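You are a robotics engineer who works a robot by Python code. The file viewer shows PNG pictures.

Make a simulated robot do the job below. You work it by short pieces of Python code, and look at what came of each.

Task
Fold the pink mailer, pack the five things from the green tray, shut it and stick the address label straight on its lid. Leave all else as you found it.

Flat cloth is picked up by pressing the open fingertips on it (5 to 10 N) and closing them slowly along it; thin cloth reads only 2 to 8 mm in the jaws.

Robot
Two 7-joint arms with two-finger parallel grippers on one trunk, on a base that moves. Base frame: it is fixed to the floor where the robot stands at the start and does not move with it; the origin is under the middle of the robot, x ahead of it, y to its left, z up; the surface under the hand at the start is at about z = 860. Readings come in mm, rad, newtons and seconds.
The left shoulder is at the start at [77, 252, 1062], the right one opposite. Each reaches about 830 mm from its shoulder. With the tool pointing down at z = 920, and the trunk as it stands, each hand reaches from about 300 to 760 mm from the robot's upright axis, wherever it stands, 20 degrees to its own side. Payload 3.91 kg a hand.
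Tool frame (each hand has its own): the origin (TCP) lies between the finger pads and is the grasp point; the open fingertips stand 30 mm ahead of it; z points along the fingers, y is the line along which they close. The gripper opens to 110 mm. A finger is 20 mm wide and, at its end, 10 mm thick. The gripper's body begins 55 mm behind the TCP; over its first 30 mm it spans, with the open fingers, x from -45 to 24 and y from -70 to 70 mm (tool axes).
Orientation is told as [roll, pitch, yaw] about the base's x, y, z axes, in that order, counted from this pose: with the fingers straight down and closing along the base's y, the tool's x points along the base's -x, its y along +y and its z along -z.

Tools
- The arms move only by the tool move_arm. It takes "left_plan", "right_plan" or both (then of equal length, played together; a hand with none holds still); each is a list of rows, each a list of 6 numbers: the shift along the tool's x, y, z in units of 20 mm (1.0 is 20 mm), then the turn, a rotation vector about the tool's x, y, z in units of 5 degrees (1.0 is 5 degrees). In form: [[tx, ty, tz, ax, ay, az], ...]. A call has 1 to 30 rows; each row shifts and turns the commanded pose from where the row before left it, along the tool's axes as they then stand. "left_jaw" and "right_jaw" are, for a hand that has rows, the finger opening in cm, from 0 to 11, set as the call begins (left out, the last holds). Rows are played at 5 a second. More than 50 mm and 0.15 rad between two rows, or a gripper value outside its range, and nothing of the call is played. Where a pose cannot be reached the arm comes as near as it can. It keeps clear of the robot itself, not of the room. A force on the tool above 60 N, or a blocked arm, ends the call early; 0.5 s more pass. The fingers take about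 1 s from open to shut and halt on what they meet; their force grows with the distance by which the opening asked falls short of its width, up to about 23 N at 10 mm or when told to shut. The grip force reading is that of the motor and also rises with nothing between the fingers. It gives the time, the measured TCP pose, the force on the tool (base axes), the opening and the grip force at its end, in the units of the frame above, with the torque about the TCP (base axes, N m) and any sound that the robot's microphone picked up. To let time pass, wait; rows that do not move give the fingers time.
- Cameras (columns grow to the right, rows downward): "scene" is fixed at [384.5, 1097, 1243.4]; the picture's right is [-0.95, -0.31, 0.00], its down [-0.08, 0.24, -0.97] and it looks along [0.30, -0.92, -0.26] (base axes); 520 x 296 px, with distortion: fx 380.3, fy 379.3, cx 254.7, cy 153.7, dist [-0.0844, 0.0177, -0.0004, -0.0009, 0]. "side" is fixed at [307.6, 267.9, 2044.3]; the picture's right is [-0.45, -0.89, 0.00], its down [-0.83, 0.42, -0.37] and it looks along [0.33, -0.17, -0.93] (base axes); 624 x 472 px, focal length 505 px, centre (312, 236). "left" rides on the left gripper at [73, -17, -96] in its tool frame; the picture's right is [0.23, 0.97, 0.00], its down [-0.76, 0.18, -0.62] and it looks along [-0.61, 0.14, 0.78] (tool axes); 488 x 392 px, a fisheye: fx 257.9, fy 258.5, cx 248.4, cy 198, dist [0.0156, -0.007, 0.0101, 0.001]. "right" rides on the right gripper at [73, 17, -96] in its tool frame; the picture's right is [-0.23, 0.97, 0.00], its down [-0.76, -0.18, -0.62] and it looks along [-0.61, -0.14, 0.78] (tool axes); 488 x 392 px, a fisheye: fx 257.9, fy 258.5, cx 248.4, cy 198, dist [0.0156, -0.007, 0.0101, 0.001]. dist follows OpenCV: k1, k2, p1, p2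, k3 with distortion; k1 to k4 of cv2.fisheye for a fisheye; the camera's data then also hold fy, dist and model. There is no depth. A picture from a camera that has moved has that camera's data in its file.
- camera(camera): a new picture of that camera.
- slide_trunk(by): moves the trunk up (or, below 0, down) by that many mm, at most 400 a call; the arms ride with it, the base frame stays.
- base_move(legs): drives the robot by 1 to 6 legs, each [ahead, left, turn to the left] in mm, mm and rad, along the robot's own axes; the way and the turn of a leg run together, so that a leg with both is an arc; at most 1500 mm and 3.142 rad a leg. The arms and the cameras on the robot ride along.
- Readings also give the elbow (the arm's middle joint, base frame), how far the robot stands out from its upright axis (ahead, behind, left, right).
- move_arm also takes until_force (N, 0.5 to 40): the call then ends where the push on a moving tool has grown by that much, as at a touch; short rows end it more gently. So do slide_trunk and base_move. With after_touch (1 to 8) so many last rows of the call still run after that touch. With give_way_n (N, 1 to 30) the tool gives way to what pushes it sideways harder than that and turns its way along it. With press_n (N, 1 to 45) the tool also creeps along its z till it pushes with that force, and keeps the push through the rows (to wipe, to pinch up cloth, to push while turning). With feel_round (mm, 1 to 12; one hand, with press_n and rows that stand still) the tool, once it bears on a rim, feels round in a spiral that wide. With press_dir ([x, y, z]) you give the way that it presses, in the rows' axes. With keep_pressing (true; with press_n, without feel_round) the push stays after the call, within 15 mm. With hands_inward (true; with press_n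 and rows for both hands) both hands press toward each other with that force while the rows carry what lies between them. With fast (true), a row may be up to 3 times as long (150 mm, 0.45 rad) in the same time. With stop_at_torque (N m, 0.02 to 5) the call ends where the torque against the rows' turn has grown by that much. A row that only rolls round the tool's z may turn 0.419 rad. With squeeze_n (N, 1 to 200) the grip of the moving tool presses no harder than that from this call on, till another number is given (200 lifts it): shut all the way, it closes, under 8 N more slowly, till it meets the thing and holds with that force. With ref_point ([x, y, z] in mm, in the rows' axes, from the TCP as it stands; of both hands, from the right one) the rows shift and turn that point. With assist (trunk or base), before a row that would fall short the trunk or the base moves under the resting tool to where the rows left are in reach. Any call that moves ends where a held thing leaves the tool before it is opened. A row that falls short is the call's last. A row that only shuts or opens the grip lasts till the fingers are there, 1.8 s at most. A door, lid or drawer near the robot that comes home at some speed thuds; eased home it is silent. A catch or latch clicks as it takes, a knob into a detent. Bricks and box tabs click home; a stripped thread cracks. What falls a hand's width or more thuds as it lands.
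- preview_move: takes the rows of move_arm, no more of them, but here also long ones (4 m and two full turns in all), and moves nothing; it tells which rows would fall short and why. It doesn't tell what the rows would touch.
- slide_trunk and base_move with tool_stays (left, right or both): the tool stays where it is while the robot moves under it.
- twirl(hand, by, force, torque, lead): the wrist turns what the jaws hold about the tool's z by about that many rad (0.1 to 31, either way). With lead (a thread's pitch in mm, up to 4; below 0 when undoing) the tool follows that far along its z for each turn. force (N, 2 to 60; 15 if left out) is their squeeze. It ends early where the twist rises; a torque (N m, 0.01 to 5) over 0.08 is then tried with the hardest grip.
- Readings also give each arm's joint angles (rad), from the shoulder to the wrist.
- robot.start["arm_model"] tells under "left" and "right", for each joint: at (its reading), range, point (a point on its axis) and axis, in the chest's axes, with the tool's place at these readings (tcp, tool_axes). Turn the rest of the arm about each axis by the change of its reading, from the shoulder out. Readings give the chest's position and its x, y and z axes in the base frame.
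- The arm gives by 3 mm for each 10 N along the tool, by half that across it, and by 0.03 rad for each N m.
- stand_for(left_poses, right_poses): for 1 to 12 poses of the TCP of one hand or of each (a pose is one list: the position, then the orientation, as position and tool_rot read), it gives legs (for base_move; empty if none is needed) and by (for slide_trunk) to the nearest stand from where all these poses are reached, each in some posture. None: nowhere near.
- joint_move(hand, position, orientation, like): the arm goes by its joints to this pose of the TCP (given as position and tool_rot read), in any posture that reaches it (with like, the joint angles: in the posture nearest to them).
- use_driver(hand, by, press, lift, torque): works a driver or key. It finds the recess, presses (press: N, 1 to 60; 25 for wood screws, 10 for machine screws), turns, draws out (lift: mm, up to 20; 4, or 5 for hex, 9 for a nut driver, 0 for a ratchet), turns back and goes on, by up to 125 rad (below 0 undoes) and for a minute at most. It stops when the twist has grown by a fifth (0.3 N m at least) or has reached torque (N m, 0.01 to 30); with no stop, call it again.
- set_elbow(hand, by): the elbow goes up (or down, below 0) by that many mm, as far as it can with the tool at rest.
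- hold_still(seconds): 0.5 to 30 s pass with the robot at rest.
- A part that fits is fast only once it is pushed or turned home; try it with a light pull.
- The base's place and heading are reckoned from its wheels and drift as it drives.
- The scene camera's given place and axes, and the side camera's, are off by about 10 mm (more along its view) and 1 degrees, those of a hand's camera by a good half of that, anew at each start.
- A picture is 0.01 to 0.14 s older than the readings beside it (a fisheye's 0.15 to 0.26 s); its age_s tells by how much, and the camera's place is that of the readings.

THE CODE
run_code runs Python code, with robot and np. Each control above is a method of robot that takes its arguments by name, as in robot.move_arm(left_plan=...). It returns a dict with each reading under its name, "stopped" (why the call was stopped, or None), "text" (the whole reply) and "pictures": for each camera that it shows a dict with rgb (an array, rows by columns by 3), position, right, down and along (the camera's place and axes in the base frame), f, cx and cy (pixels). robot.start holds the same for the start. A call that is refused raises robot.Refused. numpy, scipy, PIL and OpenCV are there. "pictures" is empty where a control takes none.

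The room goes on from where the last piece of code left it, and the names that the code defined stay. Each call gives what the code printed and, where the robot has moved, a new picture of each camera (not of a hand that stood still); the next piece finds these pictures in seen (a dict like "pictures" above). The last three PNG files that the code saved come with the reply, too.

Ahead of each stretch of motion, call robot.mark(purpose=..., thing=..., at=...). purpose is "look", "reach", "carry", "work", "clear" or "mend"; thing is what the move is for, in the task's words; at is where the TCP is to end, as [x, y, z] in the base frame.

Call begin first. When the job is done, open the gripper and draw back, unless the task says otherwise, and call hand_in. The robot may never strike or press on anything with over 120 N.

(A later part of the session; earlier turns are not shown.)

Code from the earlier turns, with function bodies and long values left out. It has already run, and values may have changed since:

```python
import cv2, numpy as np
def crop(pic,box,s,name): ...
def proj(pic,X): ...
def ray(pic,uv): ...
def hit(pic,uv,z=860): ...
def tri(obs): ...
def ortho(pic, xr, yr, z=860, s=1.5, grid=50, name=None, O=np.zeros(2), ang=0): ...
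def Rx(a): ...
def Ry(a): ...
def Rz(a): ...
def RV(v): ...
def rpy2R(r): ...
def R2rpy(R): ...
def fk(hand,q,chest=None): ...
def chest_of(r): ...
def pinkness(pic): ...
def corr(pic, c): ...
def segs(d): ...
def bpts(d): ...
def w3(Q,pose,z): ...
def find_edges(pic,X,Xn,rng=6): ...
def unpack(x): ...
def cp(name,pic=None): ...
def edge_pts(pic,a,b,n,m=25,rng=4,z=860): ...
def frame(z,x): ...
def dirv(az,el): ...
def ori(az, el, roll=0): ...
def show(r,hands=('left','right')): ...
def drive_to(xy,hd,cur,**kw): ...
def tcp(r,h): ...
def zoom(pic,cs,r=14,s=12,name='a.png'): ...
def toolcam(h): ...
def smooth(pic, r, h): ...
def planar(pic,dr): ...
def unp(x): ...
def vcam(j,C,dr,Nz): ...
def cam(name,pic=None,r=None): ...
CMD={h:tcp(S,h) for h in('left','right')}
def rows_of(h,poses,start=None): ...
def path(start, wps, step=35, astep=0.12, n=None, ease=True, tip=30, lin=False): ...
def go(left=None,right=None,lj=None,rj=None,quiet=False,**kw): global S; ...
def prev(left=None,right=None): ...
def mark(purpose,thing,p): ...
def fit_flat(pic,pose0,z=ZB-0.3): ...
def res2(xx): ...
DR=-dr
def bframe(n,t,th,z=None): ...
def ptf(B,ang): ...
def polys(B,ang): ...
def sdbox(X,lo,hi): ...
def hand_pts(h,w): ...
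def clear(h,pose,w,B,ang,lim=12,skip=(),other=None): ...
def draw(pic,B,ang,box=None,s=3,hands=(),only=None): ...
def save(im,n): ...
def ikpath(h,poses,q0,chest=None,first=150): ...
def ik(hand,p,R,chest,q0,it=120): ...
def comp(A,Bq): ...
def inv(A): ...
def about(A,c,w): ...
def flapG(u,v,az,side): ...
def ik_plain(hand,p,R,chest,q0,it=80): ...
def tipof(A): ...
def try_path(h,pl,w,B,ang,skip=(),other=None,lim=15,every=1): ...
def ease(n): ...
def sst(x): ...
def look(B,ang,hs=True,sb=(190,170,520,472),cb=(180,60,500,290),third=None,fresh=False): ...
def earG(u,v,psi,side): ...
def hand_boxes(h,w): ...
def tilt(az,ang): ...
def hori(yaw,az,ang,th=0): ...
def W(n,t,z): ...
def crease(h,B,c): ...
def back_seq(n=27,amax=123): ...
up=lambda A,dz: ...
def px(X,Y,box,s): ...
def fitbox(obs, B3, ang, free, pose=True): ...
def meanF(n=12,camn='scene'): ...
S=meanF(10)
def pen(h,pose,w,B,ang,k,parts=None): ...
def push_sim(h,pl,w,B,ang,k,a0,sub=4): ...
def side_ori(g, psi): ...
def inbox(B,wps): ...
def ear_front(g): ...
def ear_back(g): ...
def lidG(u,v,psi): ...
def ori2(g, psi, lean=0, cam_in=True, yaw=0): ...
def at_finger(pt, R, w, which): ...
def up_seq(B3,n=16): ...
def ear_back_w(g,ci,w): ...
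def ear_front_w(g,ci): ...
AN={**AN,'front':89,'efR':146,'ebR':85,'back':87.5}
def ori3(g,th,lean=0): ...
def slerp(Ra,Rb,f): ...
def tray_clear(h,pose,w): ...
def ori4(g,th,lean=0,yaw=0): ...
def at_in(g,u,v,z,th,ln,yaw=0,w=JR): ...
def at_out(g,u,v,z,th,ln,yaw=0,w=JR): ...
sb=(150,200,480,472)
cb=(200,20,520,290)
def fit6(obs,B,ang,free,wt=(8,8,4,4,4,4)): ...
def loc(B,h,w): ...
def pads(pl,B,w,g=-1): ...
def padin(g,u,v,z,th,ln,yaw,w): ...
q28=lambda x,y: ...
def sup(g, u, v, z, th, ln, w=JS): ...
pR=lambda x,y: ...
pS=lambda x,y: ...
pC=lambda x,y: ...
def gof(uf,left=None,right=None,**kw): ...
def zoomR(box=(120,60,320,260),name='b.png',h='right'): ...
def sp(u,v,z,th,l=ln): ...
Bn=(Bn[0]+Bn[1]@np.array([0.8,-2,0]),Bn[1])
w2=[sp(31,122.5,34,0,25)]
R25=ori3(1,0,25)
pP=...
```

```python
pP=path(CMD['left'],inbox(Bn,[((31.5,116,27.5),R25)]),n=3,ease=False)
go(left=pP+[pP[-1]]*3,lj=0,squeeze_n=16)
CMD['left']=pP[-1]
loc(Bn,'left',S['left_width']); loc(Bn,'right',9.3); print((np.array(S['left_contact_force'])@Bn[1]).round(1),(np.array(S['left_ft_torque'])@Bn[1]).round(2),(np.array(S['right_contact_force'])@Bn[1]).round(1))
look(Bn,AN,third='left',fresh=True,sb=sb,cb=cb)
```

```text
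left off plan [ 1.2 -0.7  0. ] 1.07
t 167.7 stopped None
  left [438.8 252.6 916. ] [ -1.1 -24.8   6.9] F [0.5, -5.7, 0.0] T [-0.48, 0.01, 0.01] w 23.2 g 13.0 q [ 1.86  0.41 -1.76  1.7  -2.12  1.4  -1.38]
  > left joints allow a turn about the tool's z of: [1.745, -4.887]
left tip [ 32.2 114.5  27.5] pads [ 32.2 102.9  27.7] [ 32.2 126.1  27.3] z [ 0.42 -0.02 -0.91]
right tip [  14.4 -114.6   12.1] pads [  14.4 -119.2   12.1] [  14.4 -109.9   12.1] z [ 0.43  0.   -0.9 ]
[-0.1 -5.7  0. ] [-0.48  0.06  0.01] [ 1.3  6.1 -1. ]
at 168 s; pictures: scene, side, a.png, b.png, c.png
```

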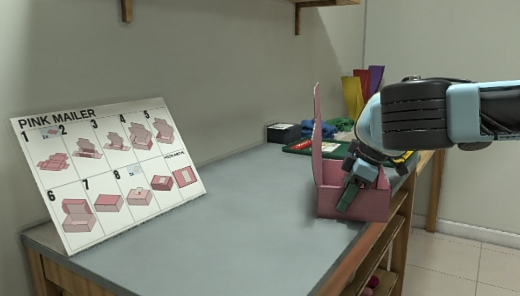

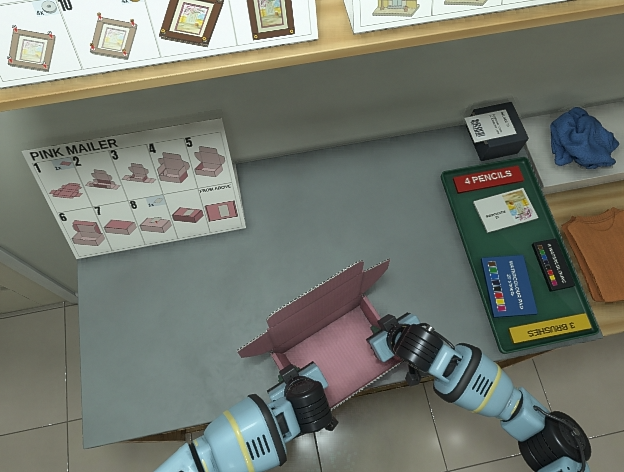

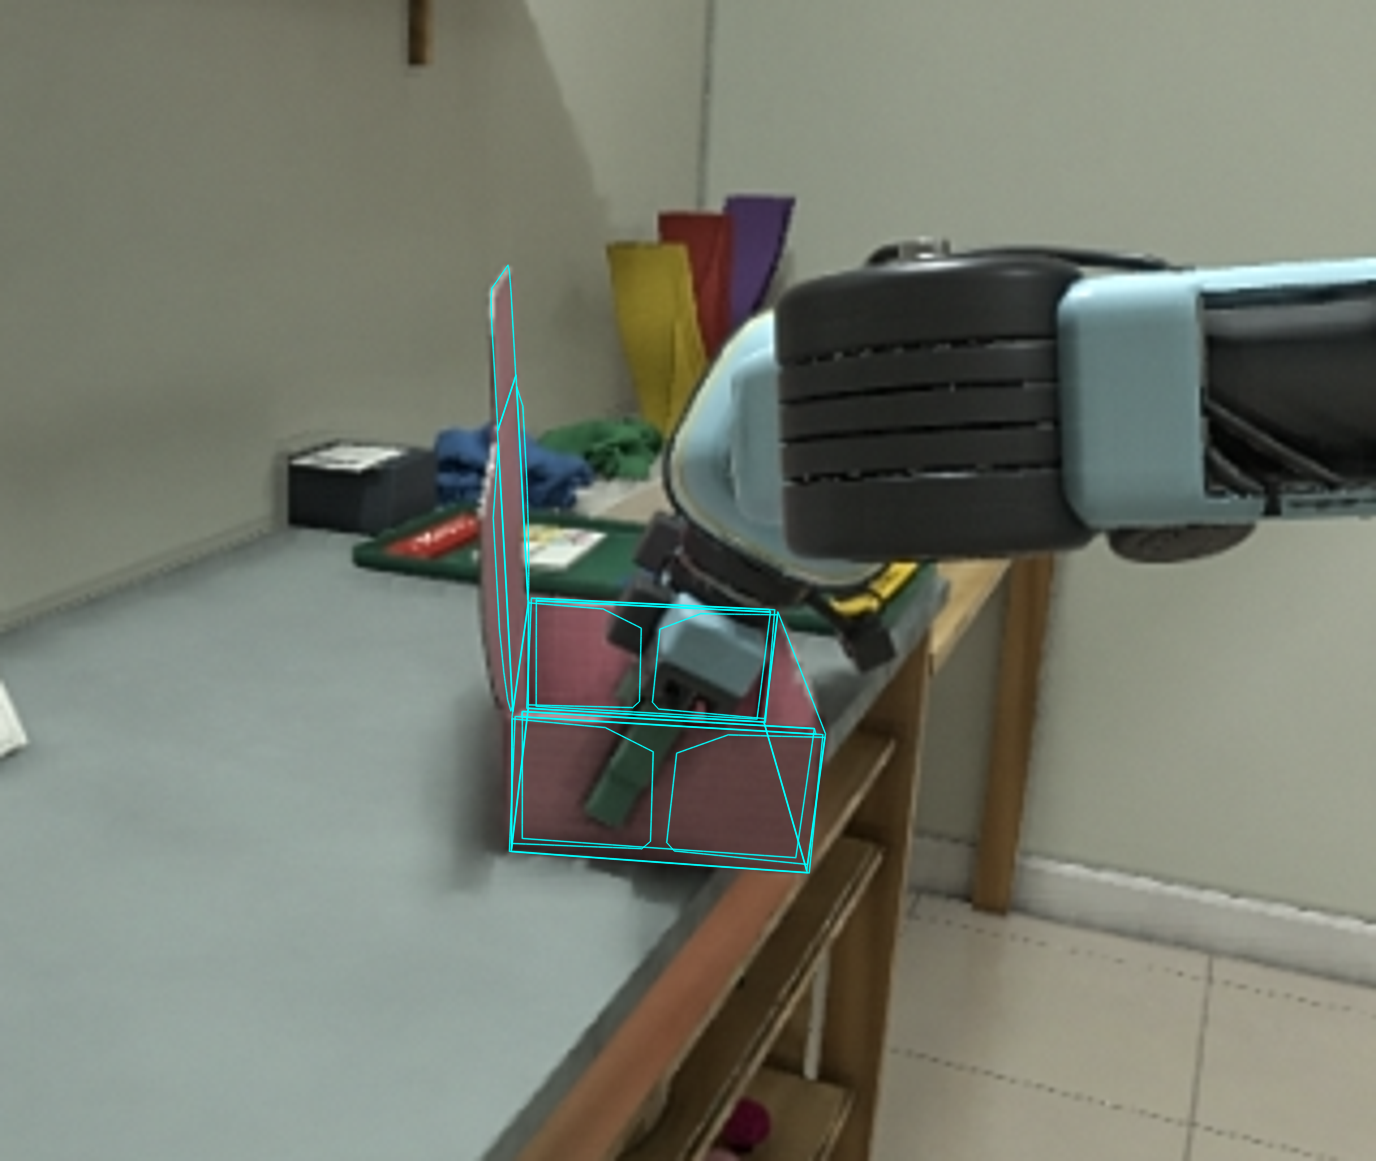

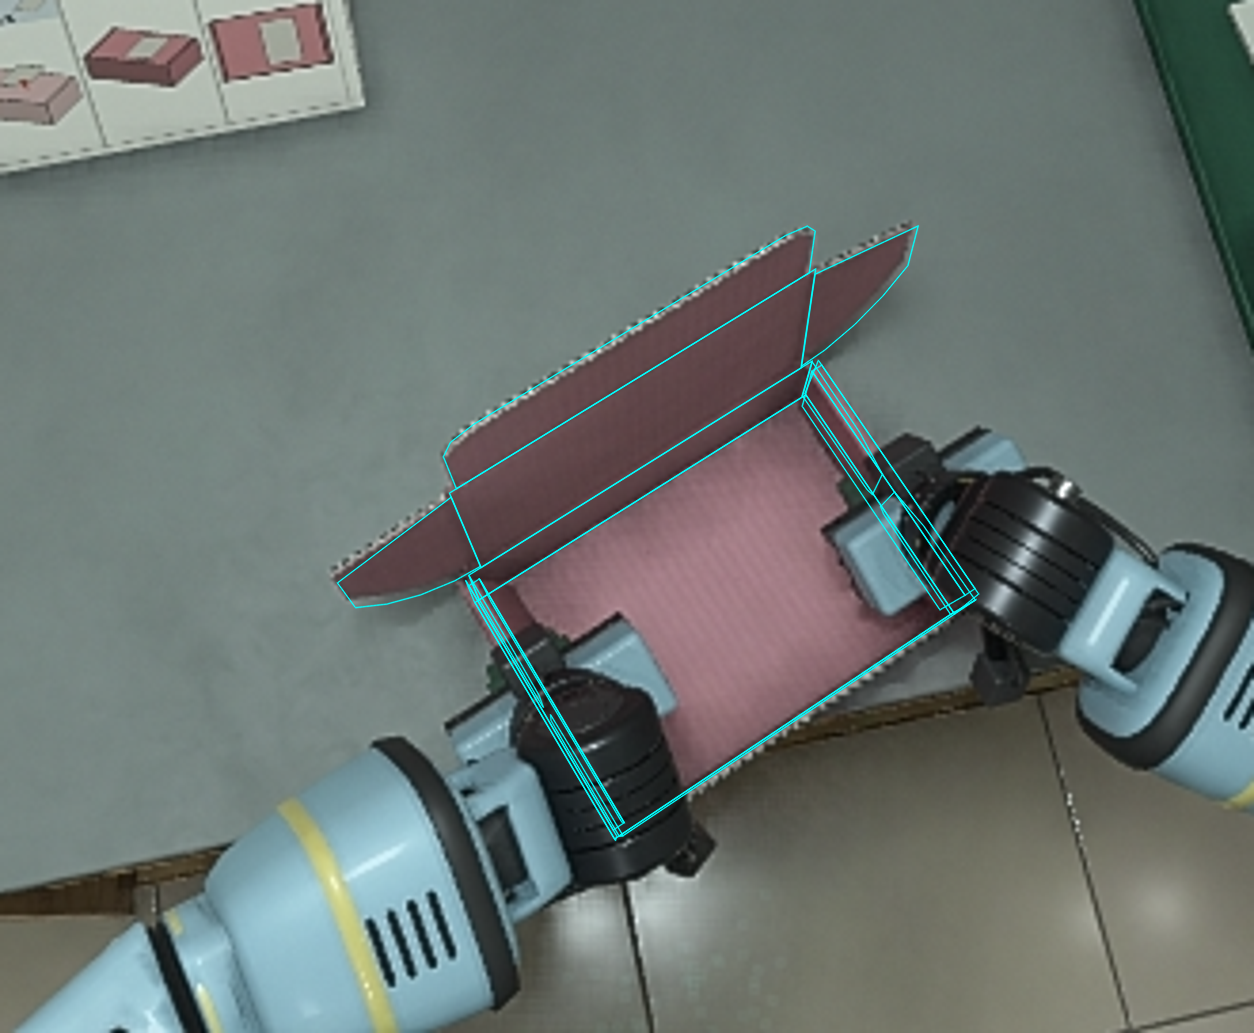

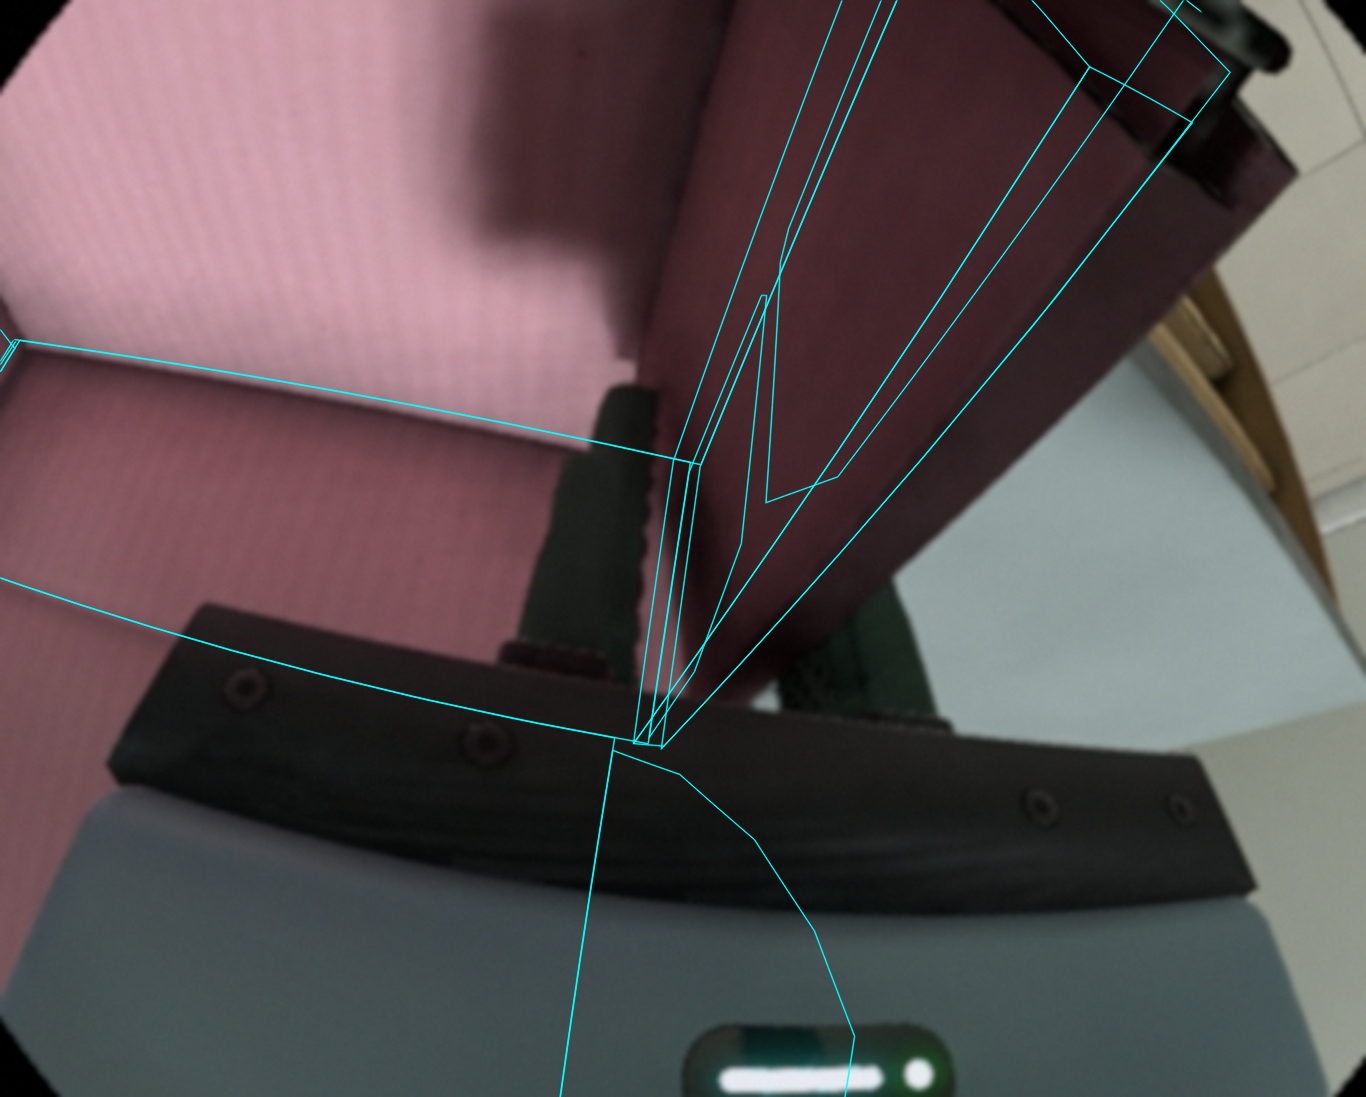

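```python
pP=path(CMD['left'],inbox(Bn,[((31.5,116,29),R25)]),n=2,ease=False)
go(left=pP+[pP[-1]]*4,lj=0,squeeze_n=200)
CMD['left']=pP[-1]
loc(Bn,'left',S['left_width']); loc(Bn,'right',9.3); print((np.array(S['left_contact_force'])@Bn[1]).round(1),(np.array(S['left_ft_torque'])@Bn[1]).round(2),(np.array(S['right_contact_force'])@Bn[1]).round(1))
look(Bn,AN,third='left',fresh=True,sb=sb,cb=cb)
```

```text
left off plan [ 0.1  0.9 -0.8] 0.29
t 169.5 stopped None
  left [438.2 254.4 916.7] [ -0.2 -24.8   6.5] F [-0.7, 0.2, -0.4] T [-0.01, 0.04, 0.05] w 9.0 g 22.9 q [ 1.86  0.41 -1.76  1.7  -2.11  1.42 -1.39]
  > left joints allow a turn about the tool's z of: [1.745, -4.887]
left tip [ 31.8 116.7  28.2] pads [ 31.8 112.2  28.2] [ 31.8 121.2  28.1] z [ 0.42 -0.   -0.91]
right tip [  12.7 -118.8   12. ] pads [  12.7 -123.5   12. ] [  12.7 -114.2   12. ] z [ 0.43 -0.   -0.9 ]
[-0.7  0.3 -0.4] [-0.01  0.04  0.05] [ 1.4 -0.7 -0.8]
at 170 s; pictures: scene, right, left, side, a.png, b.png, c.png
```

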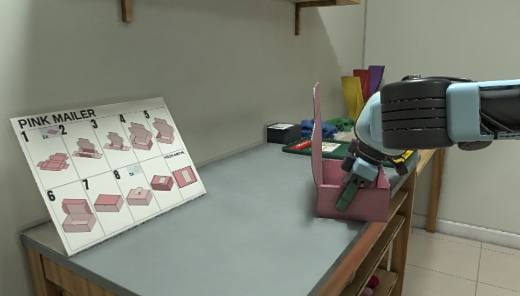

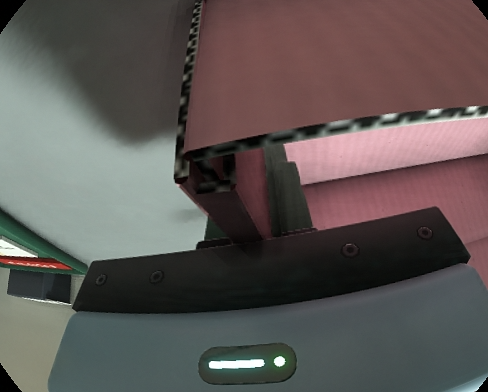

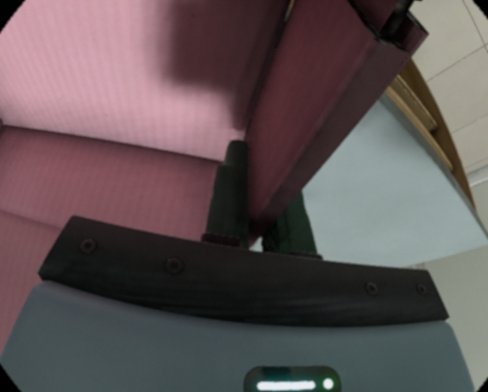

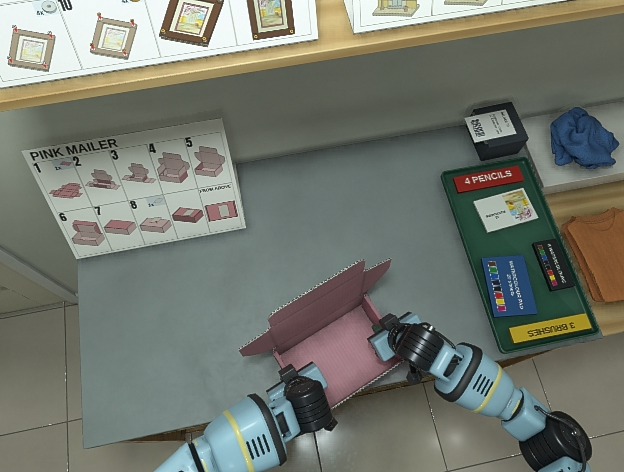

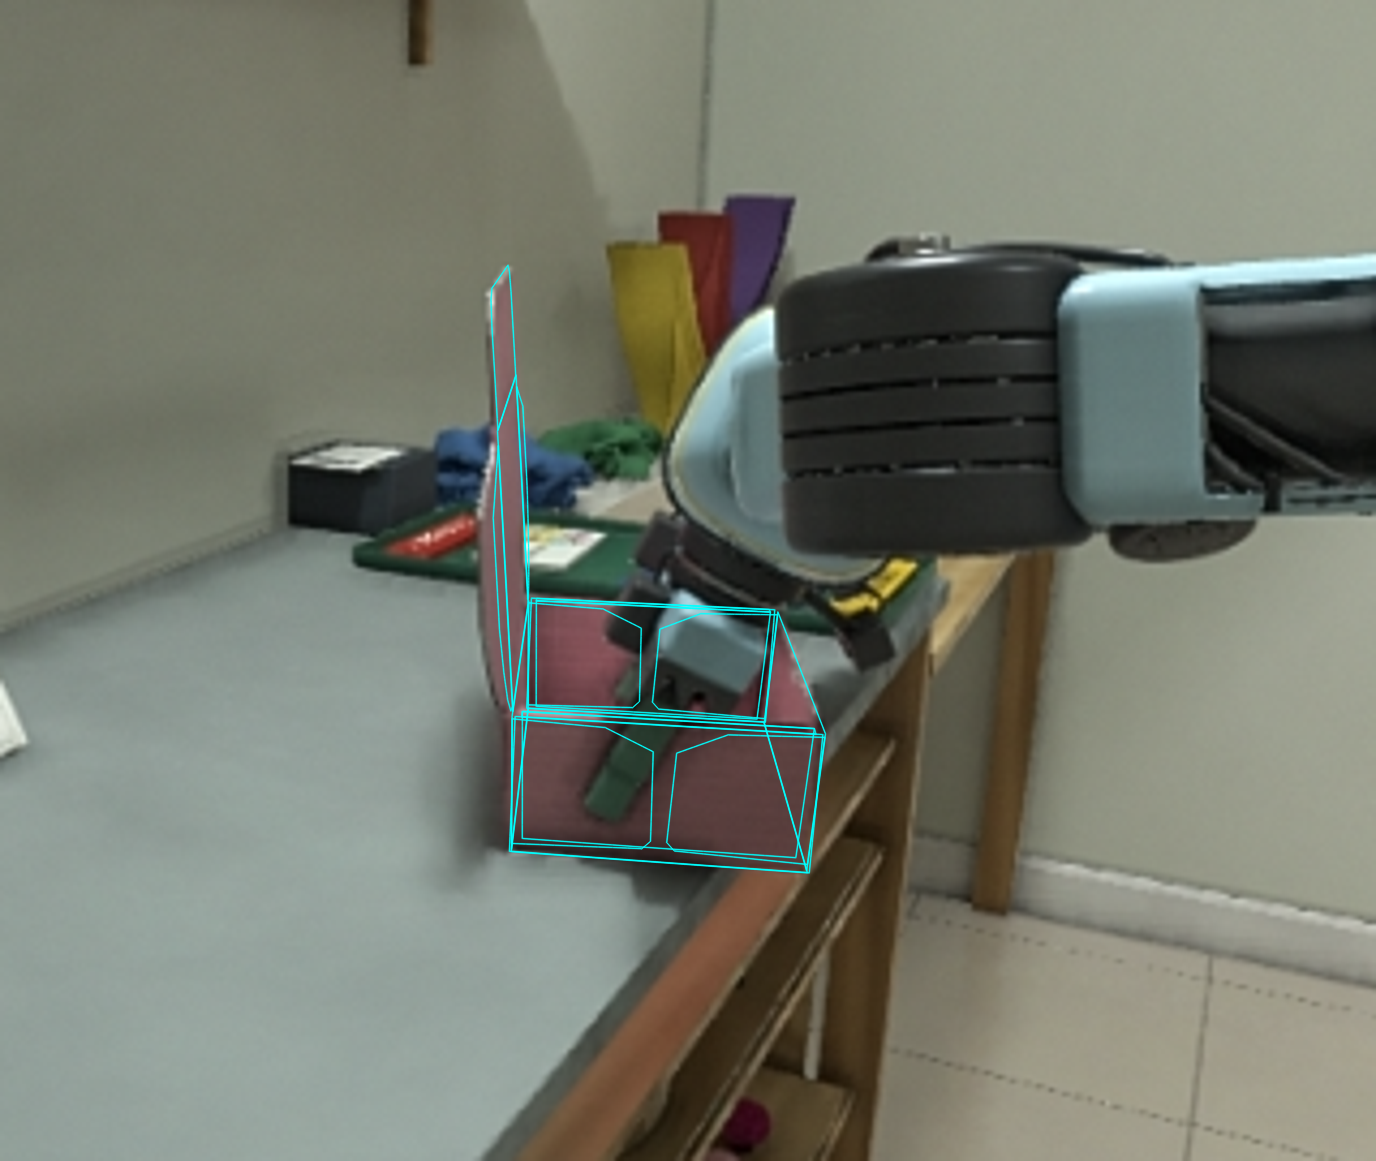

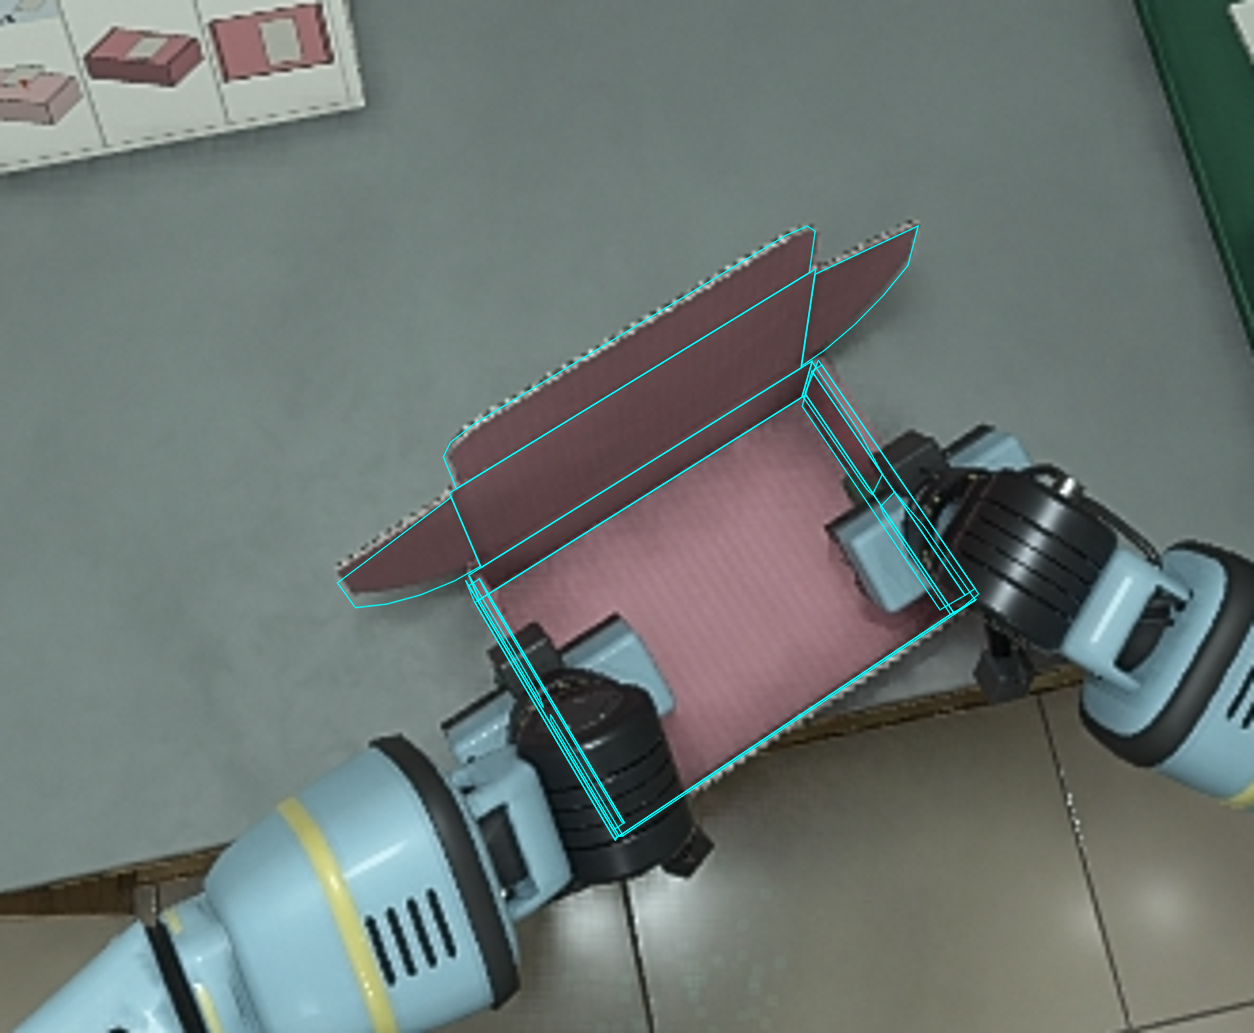

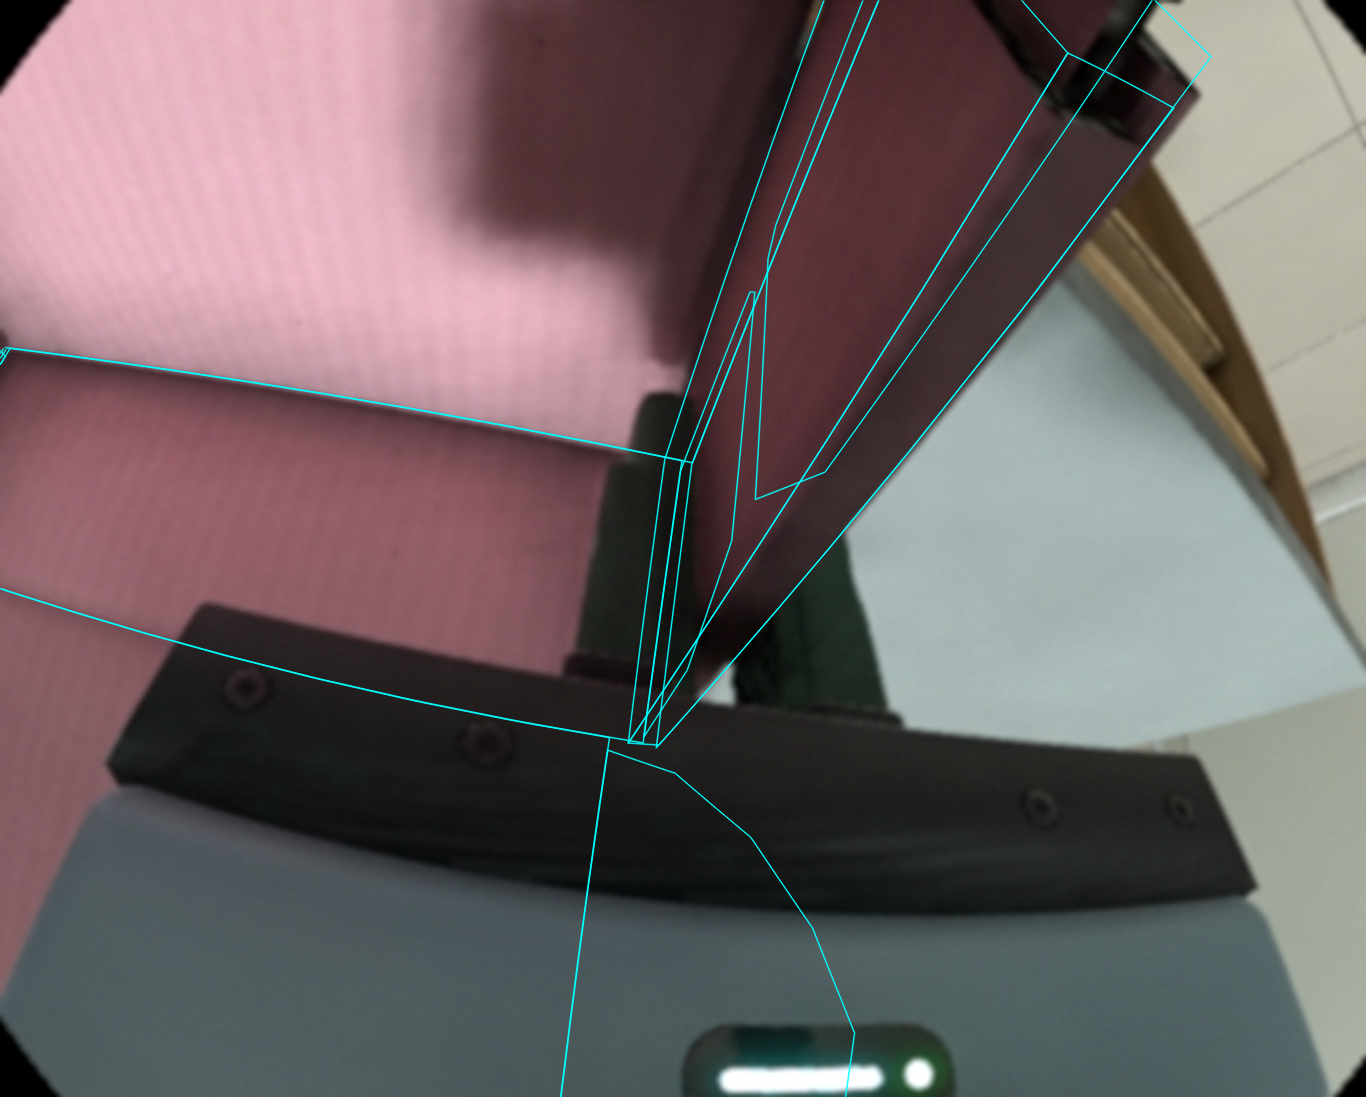

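```python
pP=path(CMD['left'],inbox(Bn,[((32,116,-10),R25)]),n=13,ease=False)
gof(34,left=pP,lj=0,squeeze_n=10)
loc(Bn,'left',S['left_width']); loc(Bn,'right',9.3); print((np.array(S['left_contact_force'])@Bn[1]).round(1),(np.array(S['left_ft_torque'])@Bn[1]).round(2),(np.array(S['right_contact_force'])@Bn[1]).round(1))
look(Bn,AN,third='left',fresh=True,sb=sb,cb=cb)
```

```text
left off plan [ 0.1  0.6 20.4] 1.17
t 172.7 stopped stopped in row 13 (left hand): the force on the tool changed by as much as was asked; the commanded pose now lies on the row's line, as far along as the tool got
  left [438.6 254.2 898.9] [  0.  -23.8   6.5] F [0.7, 2.1, 2.6] T [-0.07, 0.4, -0.08] w 9.3 g 10.1 q [ 1.83  0.4  -1.78  1.67 -2.12  1.39 -1.4 ]
  > left joints allow a turn about the tool's z of: [1.745, -4.887]
  > heard: click, click
  > stopped in row 13 (left hand): the force on the tool changed by as much as was asked; the commanded pose now lies on the row's line, as far along as the tool got
left tip [ 31.8 116.6  10.2] pads [ 31.8 111.9  10.2] [ 31.8 121.2  10.2] z [ 0.4   0.   -0.91]
right tip [  13.6 -118.5   12.7] pads [  13.6 -123.2   12.7] [  13.6 -113.9   12.6] z [ 0.43 -0.01 -0.9 ]
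[0.9 2.  2.6] [-0.02  0.41 -0.08] [ 0.6 -1.7  0.4]
at 173 s; pictures: scene, left, side, a.png, b.png, c.png
```

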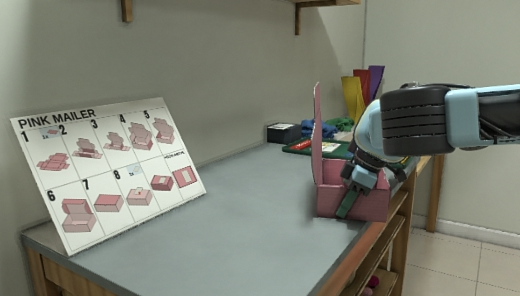

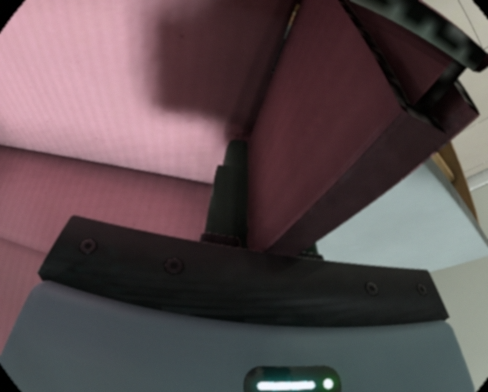

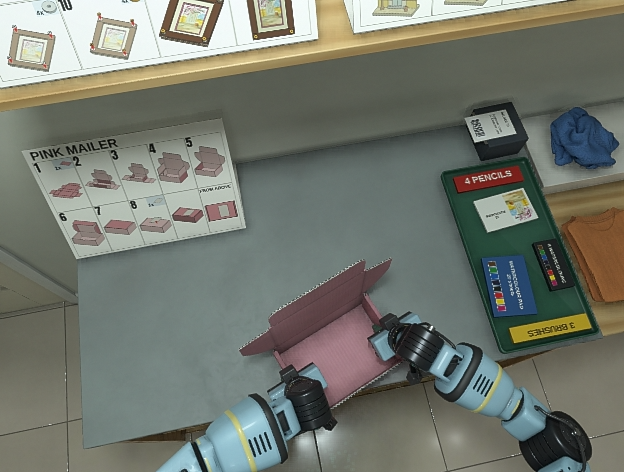

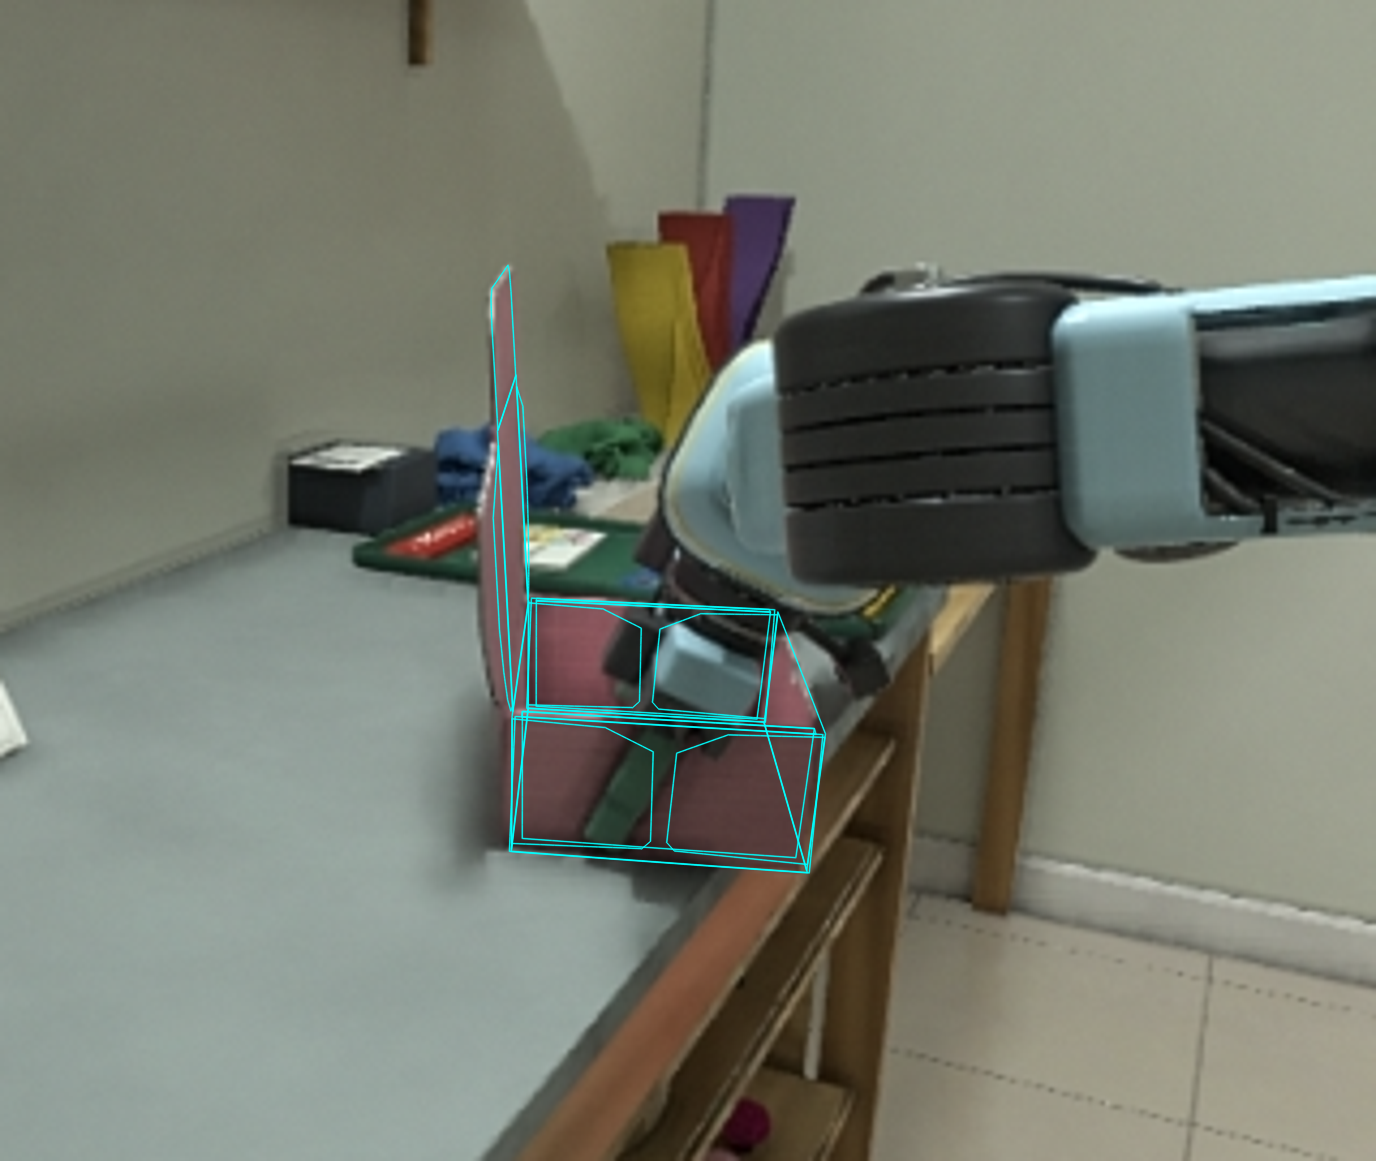

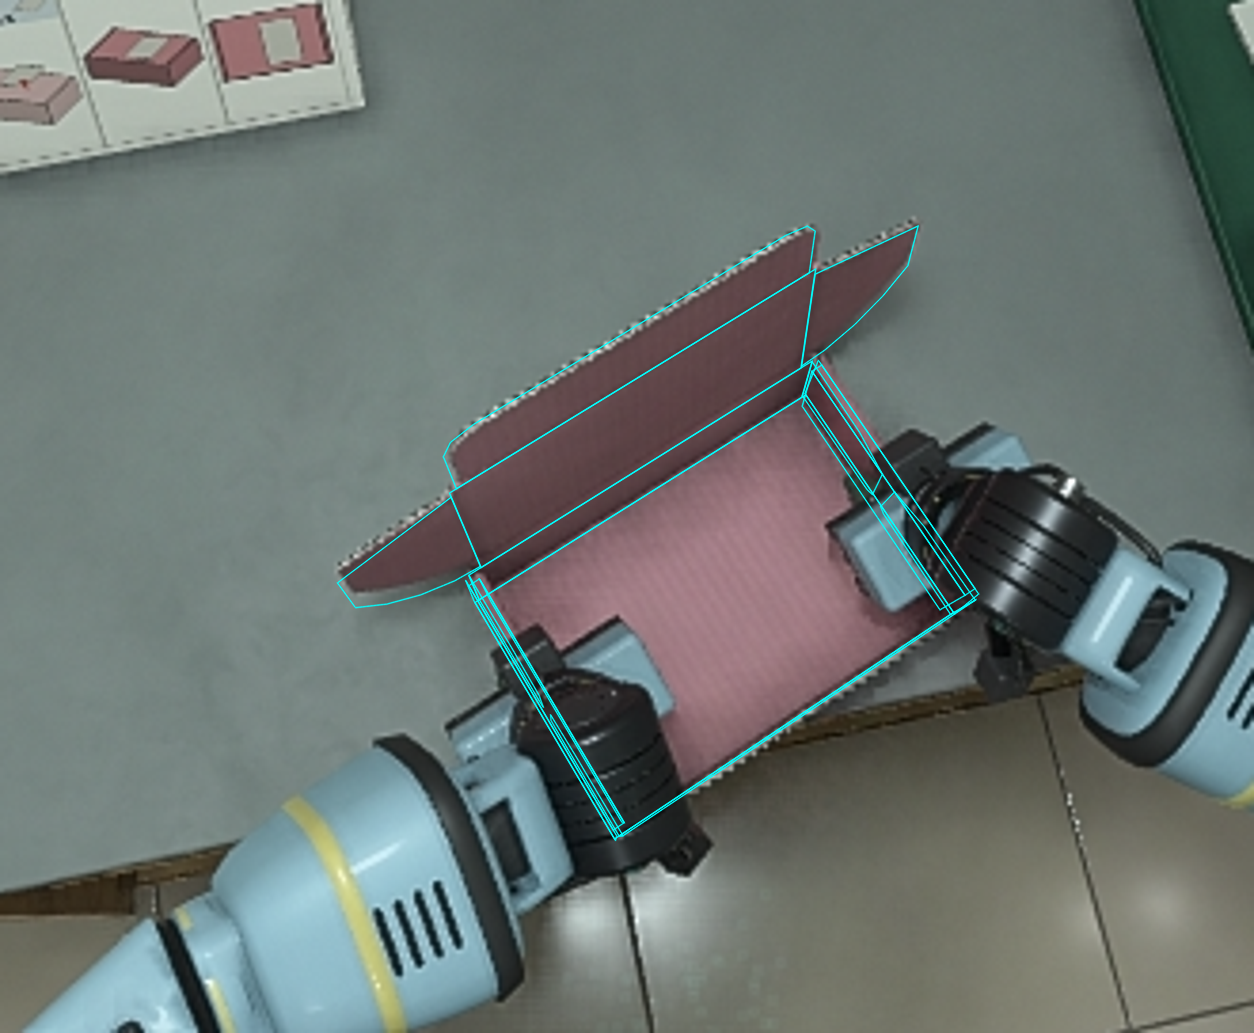

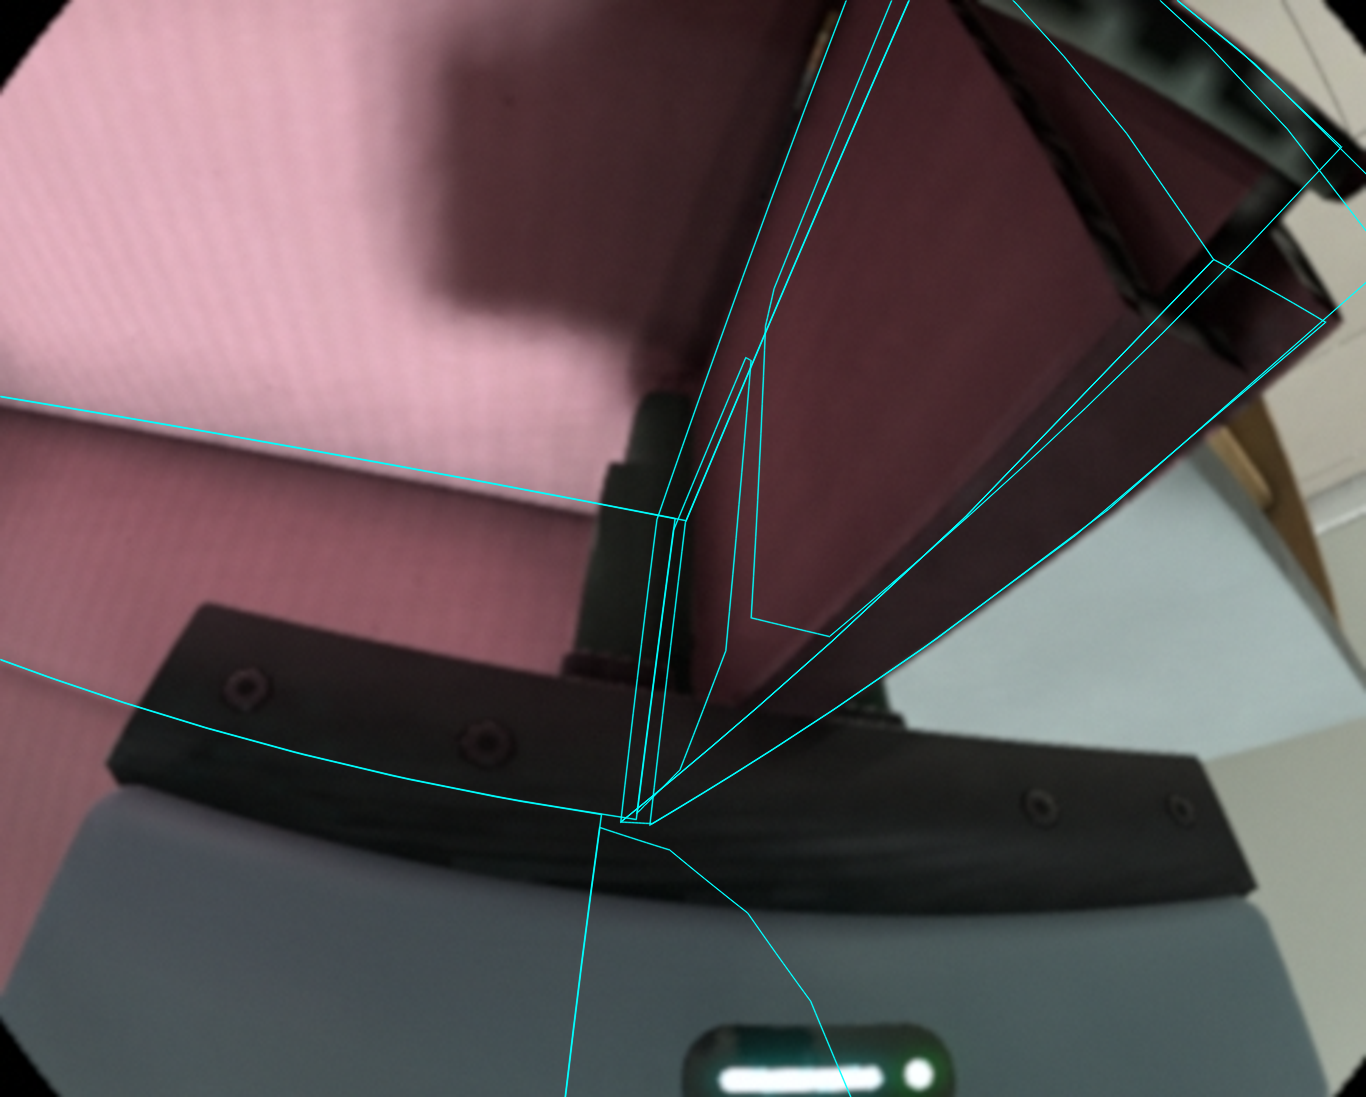

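```python
print(robot.start['text'][:1500] if 'text' in robot.start else robot.start.keys())
print(DR)
def avg(name,k=8):
    ps=[robot.camera(camera=name)['pictures'][name] for _ in range(k)]
    p=dict(ps[-1]); p['rgb']=np.mean([q['rgb'] for q in ps],0).round().astype(np.uint8); return p
AS=avg('side'); AC=avg('scene')
crop(AS,(430,90,610,360),5,'a.png'); crop(AC,(255,110,335,165),16,'b.png'); crop(AC,(5,95,215,260),6.5,'c.png')
```

```text
time_s: 0.0
left_position: [464.5, 34.4, 1147.9]
left_tool_rot: [-0.001, 0.0, 0.0]
left_contact_force: [1.0, 0.0, -0.7]
left_ft_torque: [0.01, -0.03, -0.02]
left_width: 110.1
left_finger_force: 0.0
left_joint angles: [2.525, 0.215, -1.241, 1.431, -1.213, 2.011, -1.778]
left_elbow: [379.1, 295.5, 1198.3]
right_position: [312.8, -299.1, 1149.2]
right_tool_rot: [0.001, -0.004, -0.001]
right_contact_force: [1.4, -1.1, -0.3]
right_ft_torque: [0.0, 0.01, -0.03]
right_width: 110.0
right_finger_force: 0.1
right_joint angles: [0.588, 2.211, 0.665, 2.114, 2.471, -1.702, 0.829]
right_elbow: [95.0, -508.0, 1276.5]
trunk travel left (down, up): [-325.0, 189.0]
robot x, y, heading: [-0.6, 0.4, -0.0]
stands out: [508.0, 311.0, 368.0, 588.0]
chest position: [59.7, 0.1, 1072.0]
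chest axes: [[0.8457, 0.0, -0.5337], [0.0, 1.0, 0.0], [0.5337, 0.0, 0.8457]]
[0.90437846 3.58641602 0.0092042 ]
at 173 s; pictures: a.png, b.png, c.png
```

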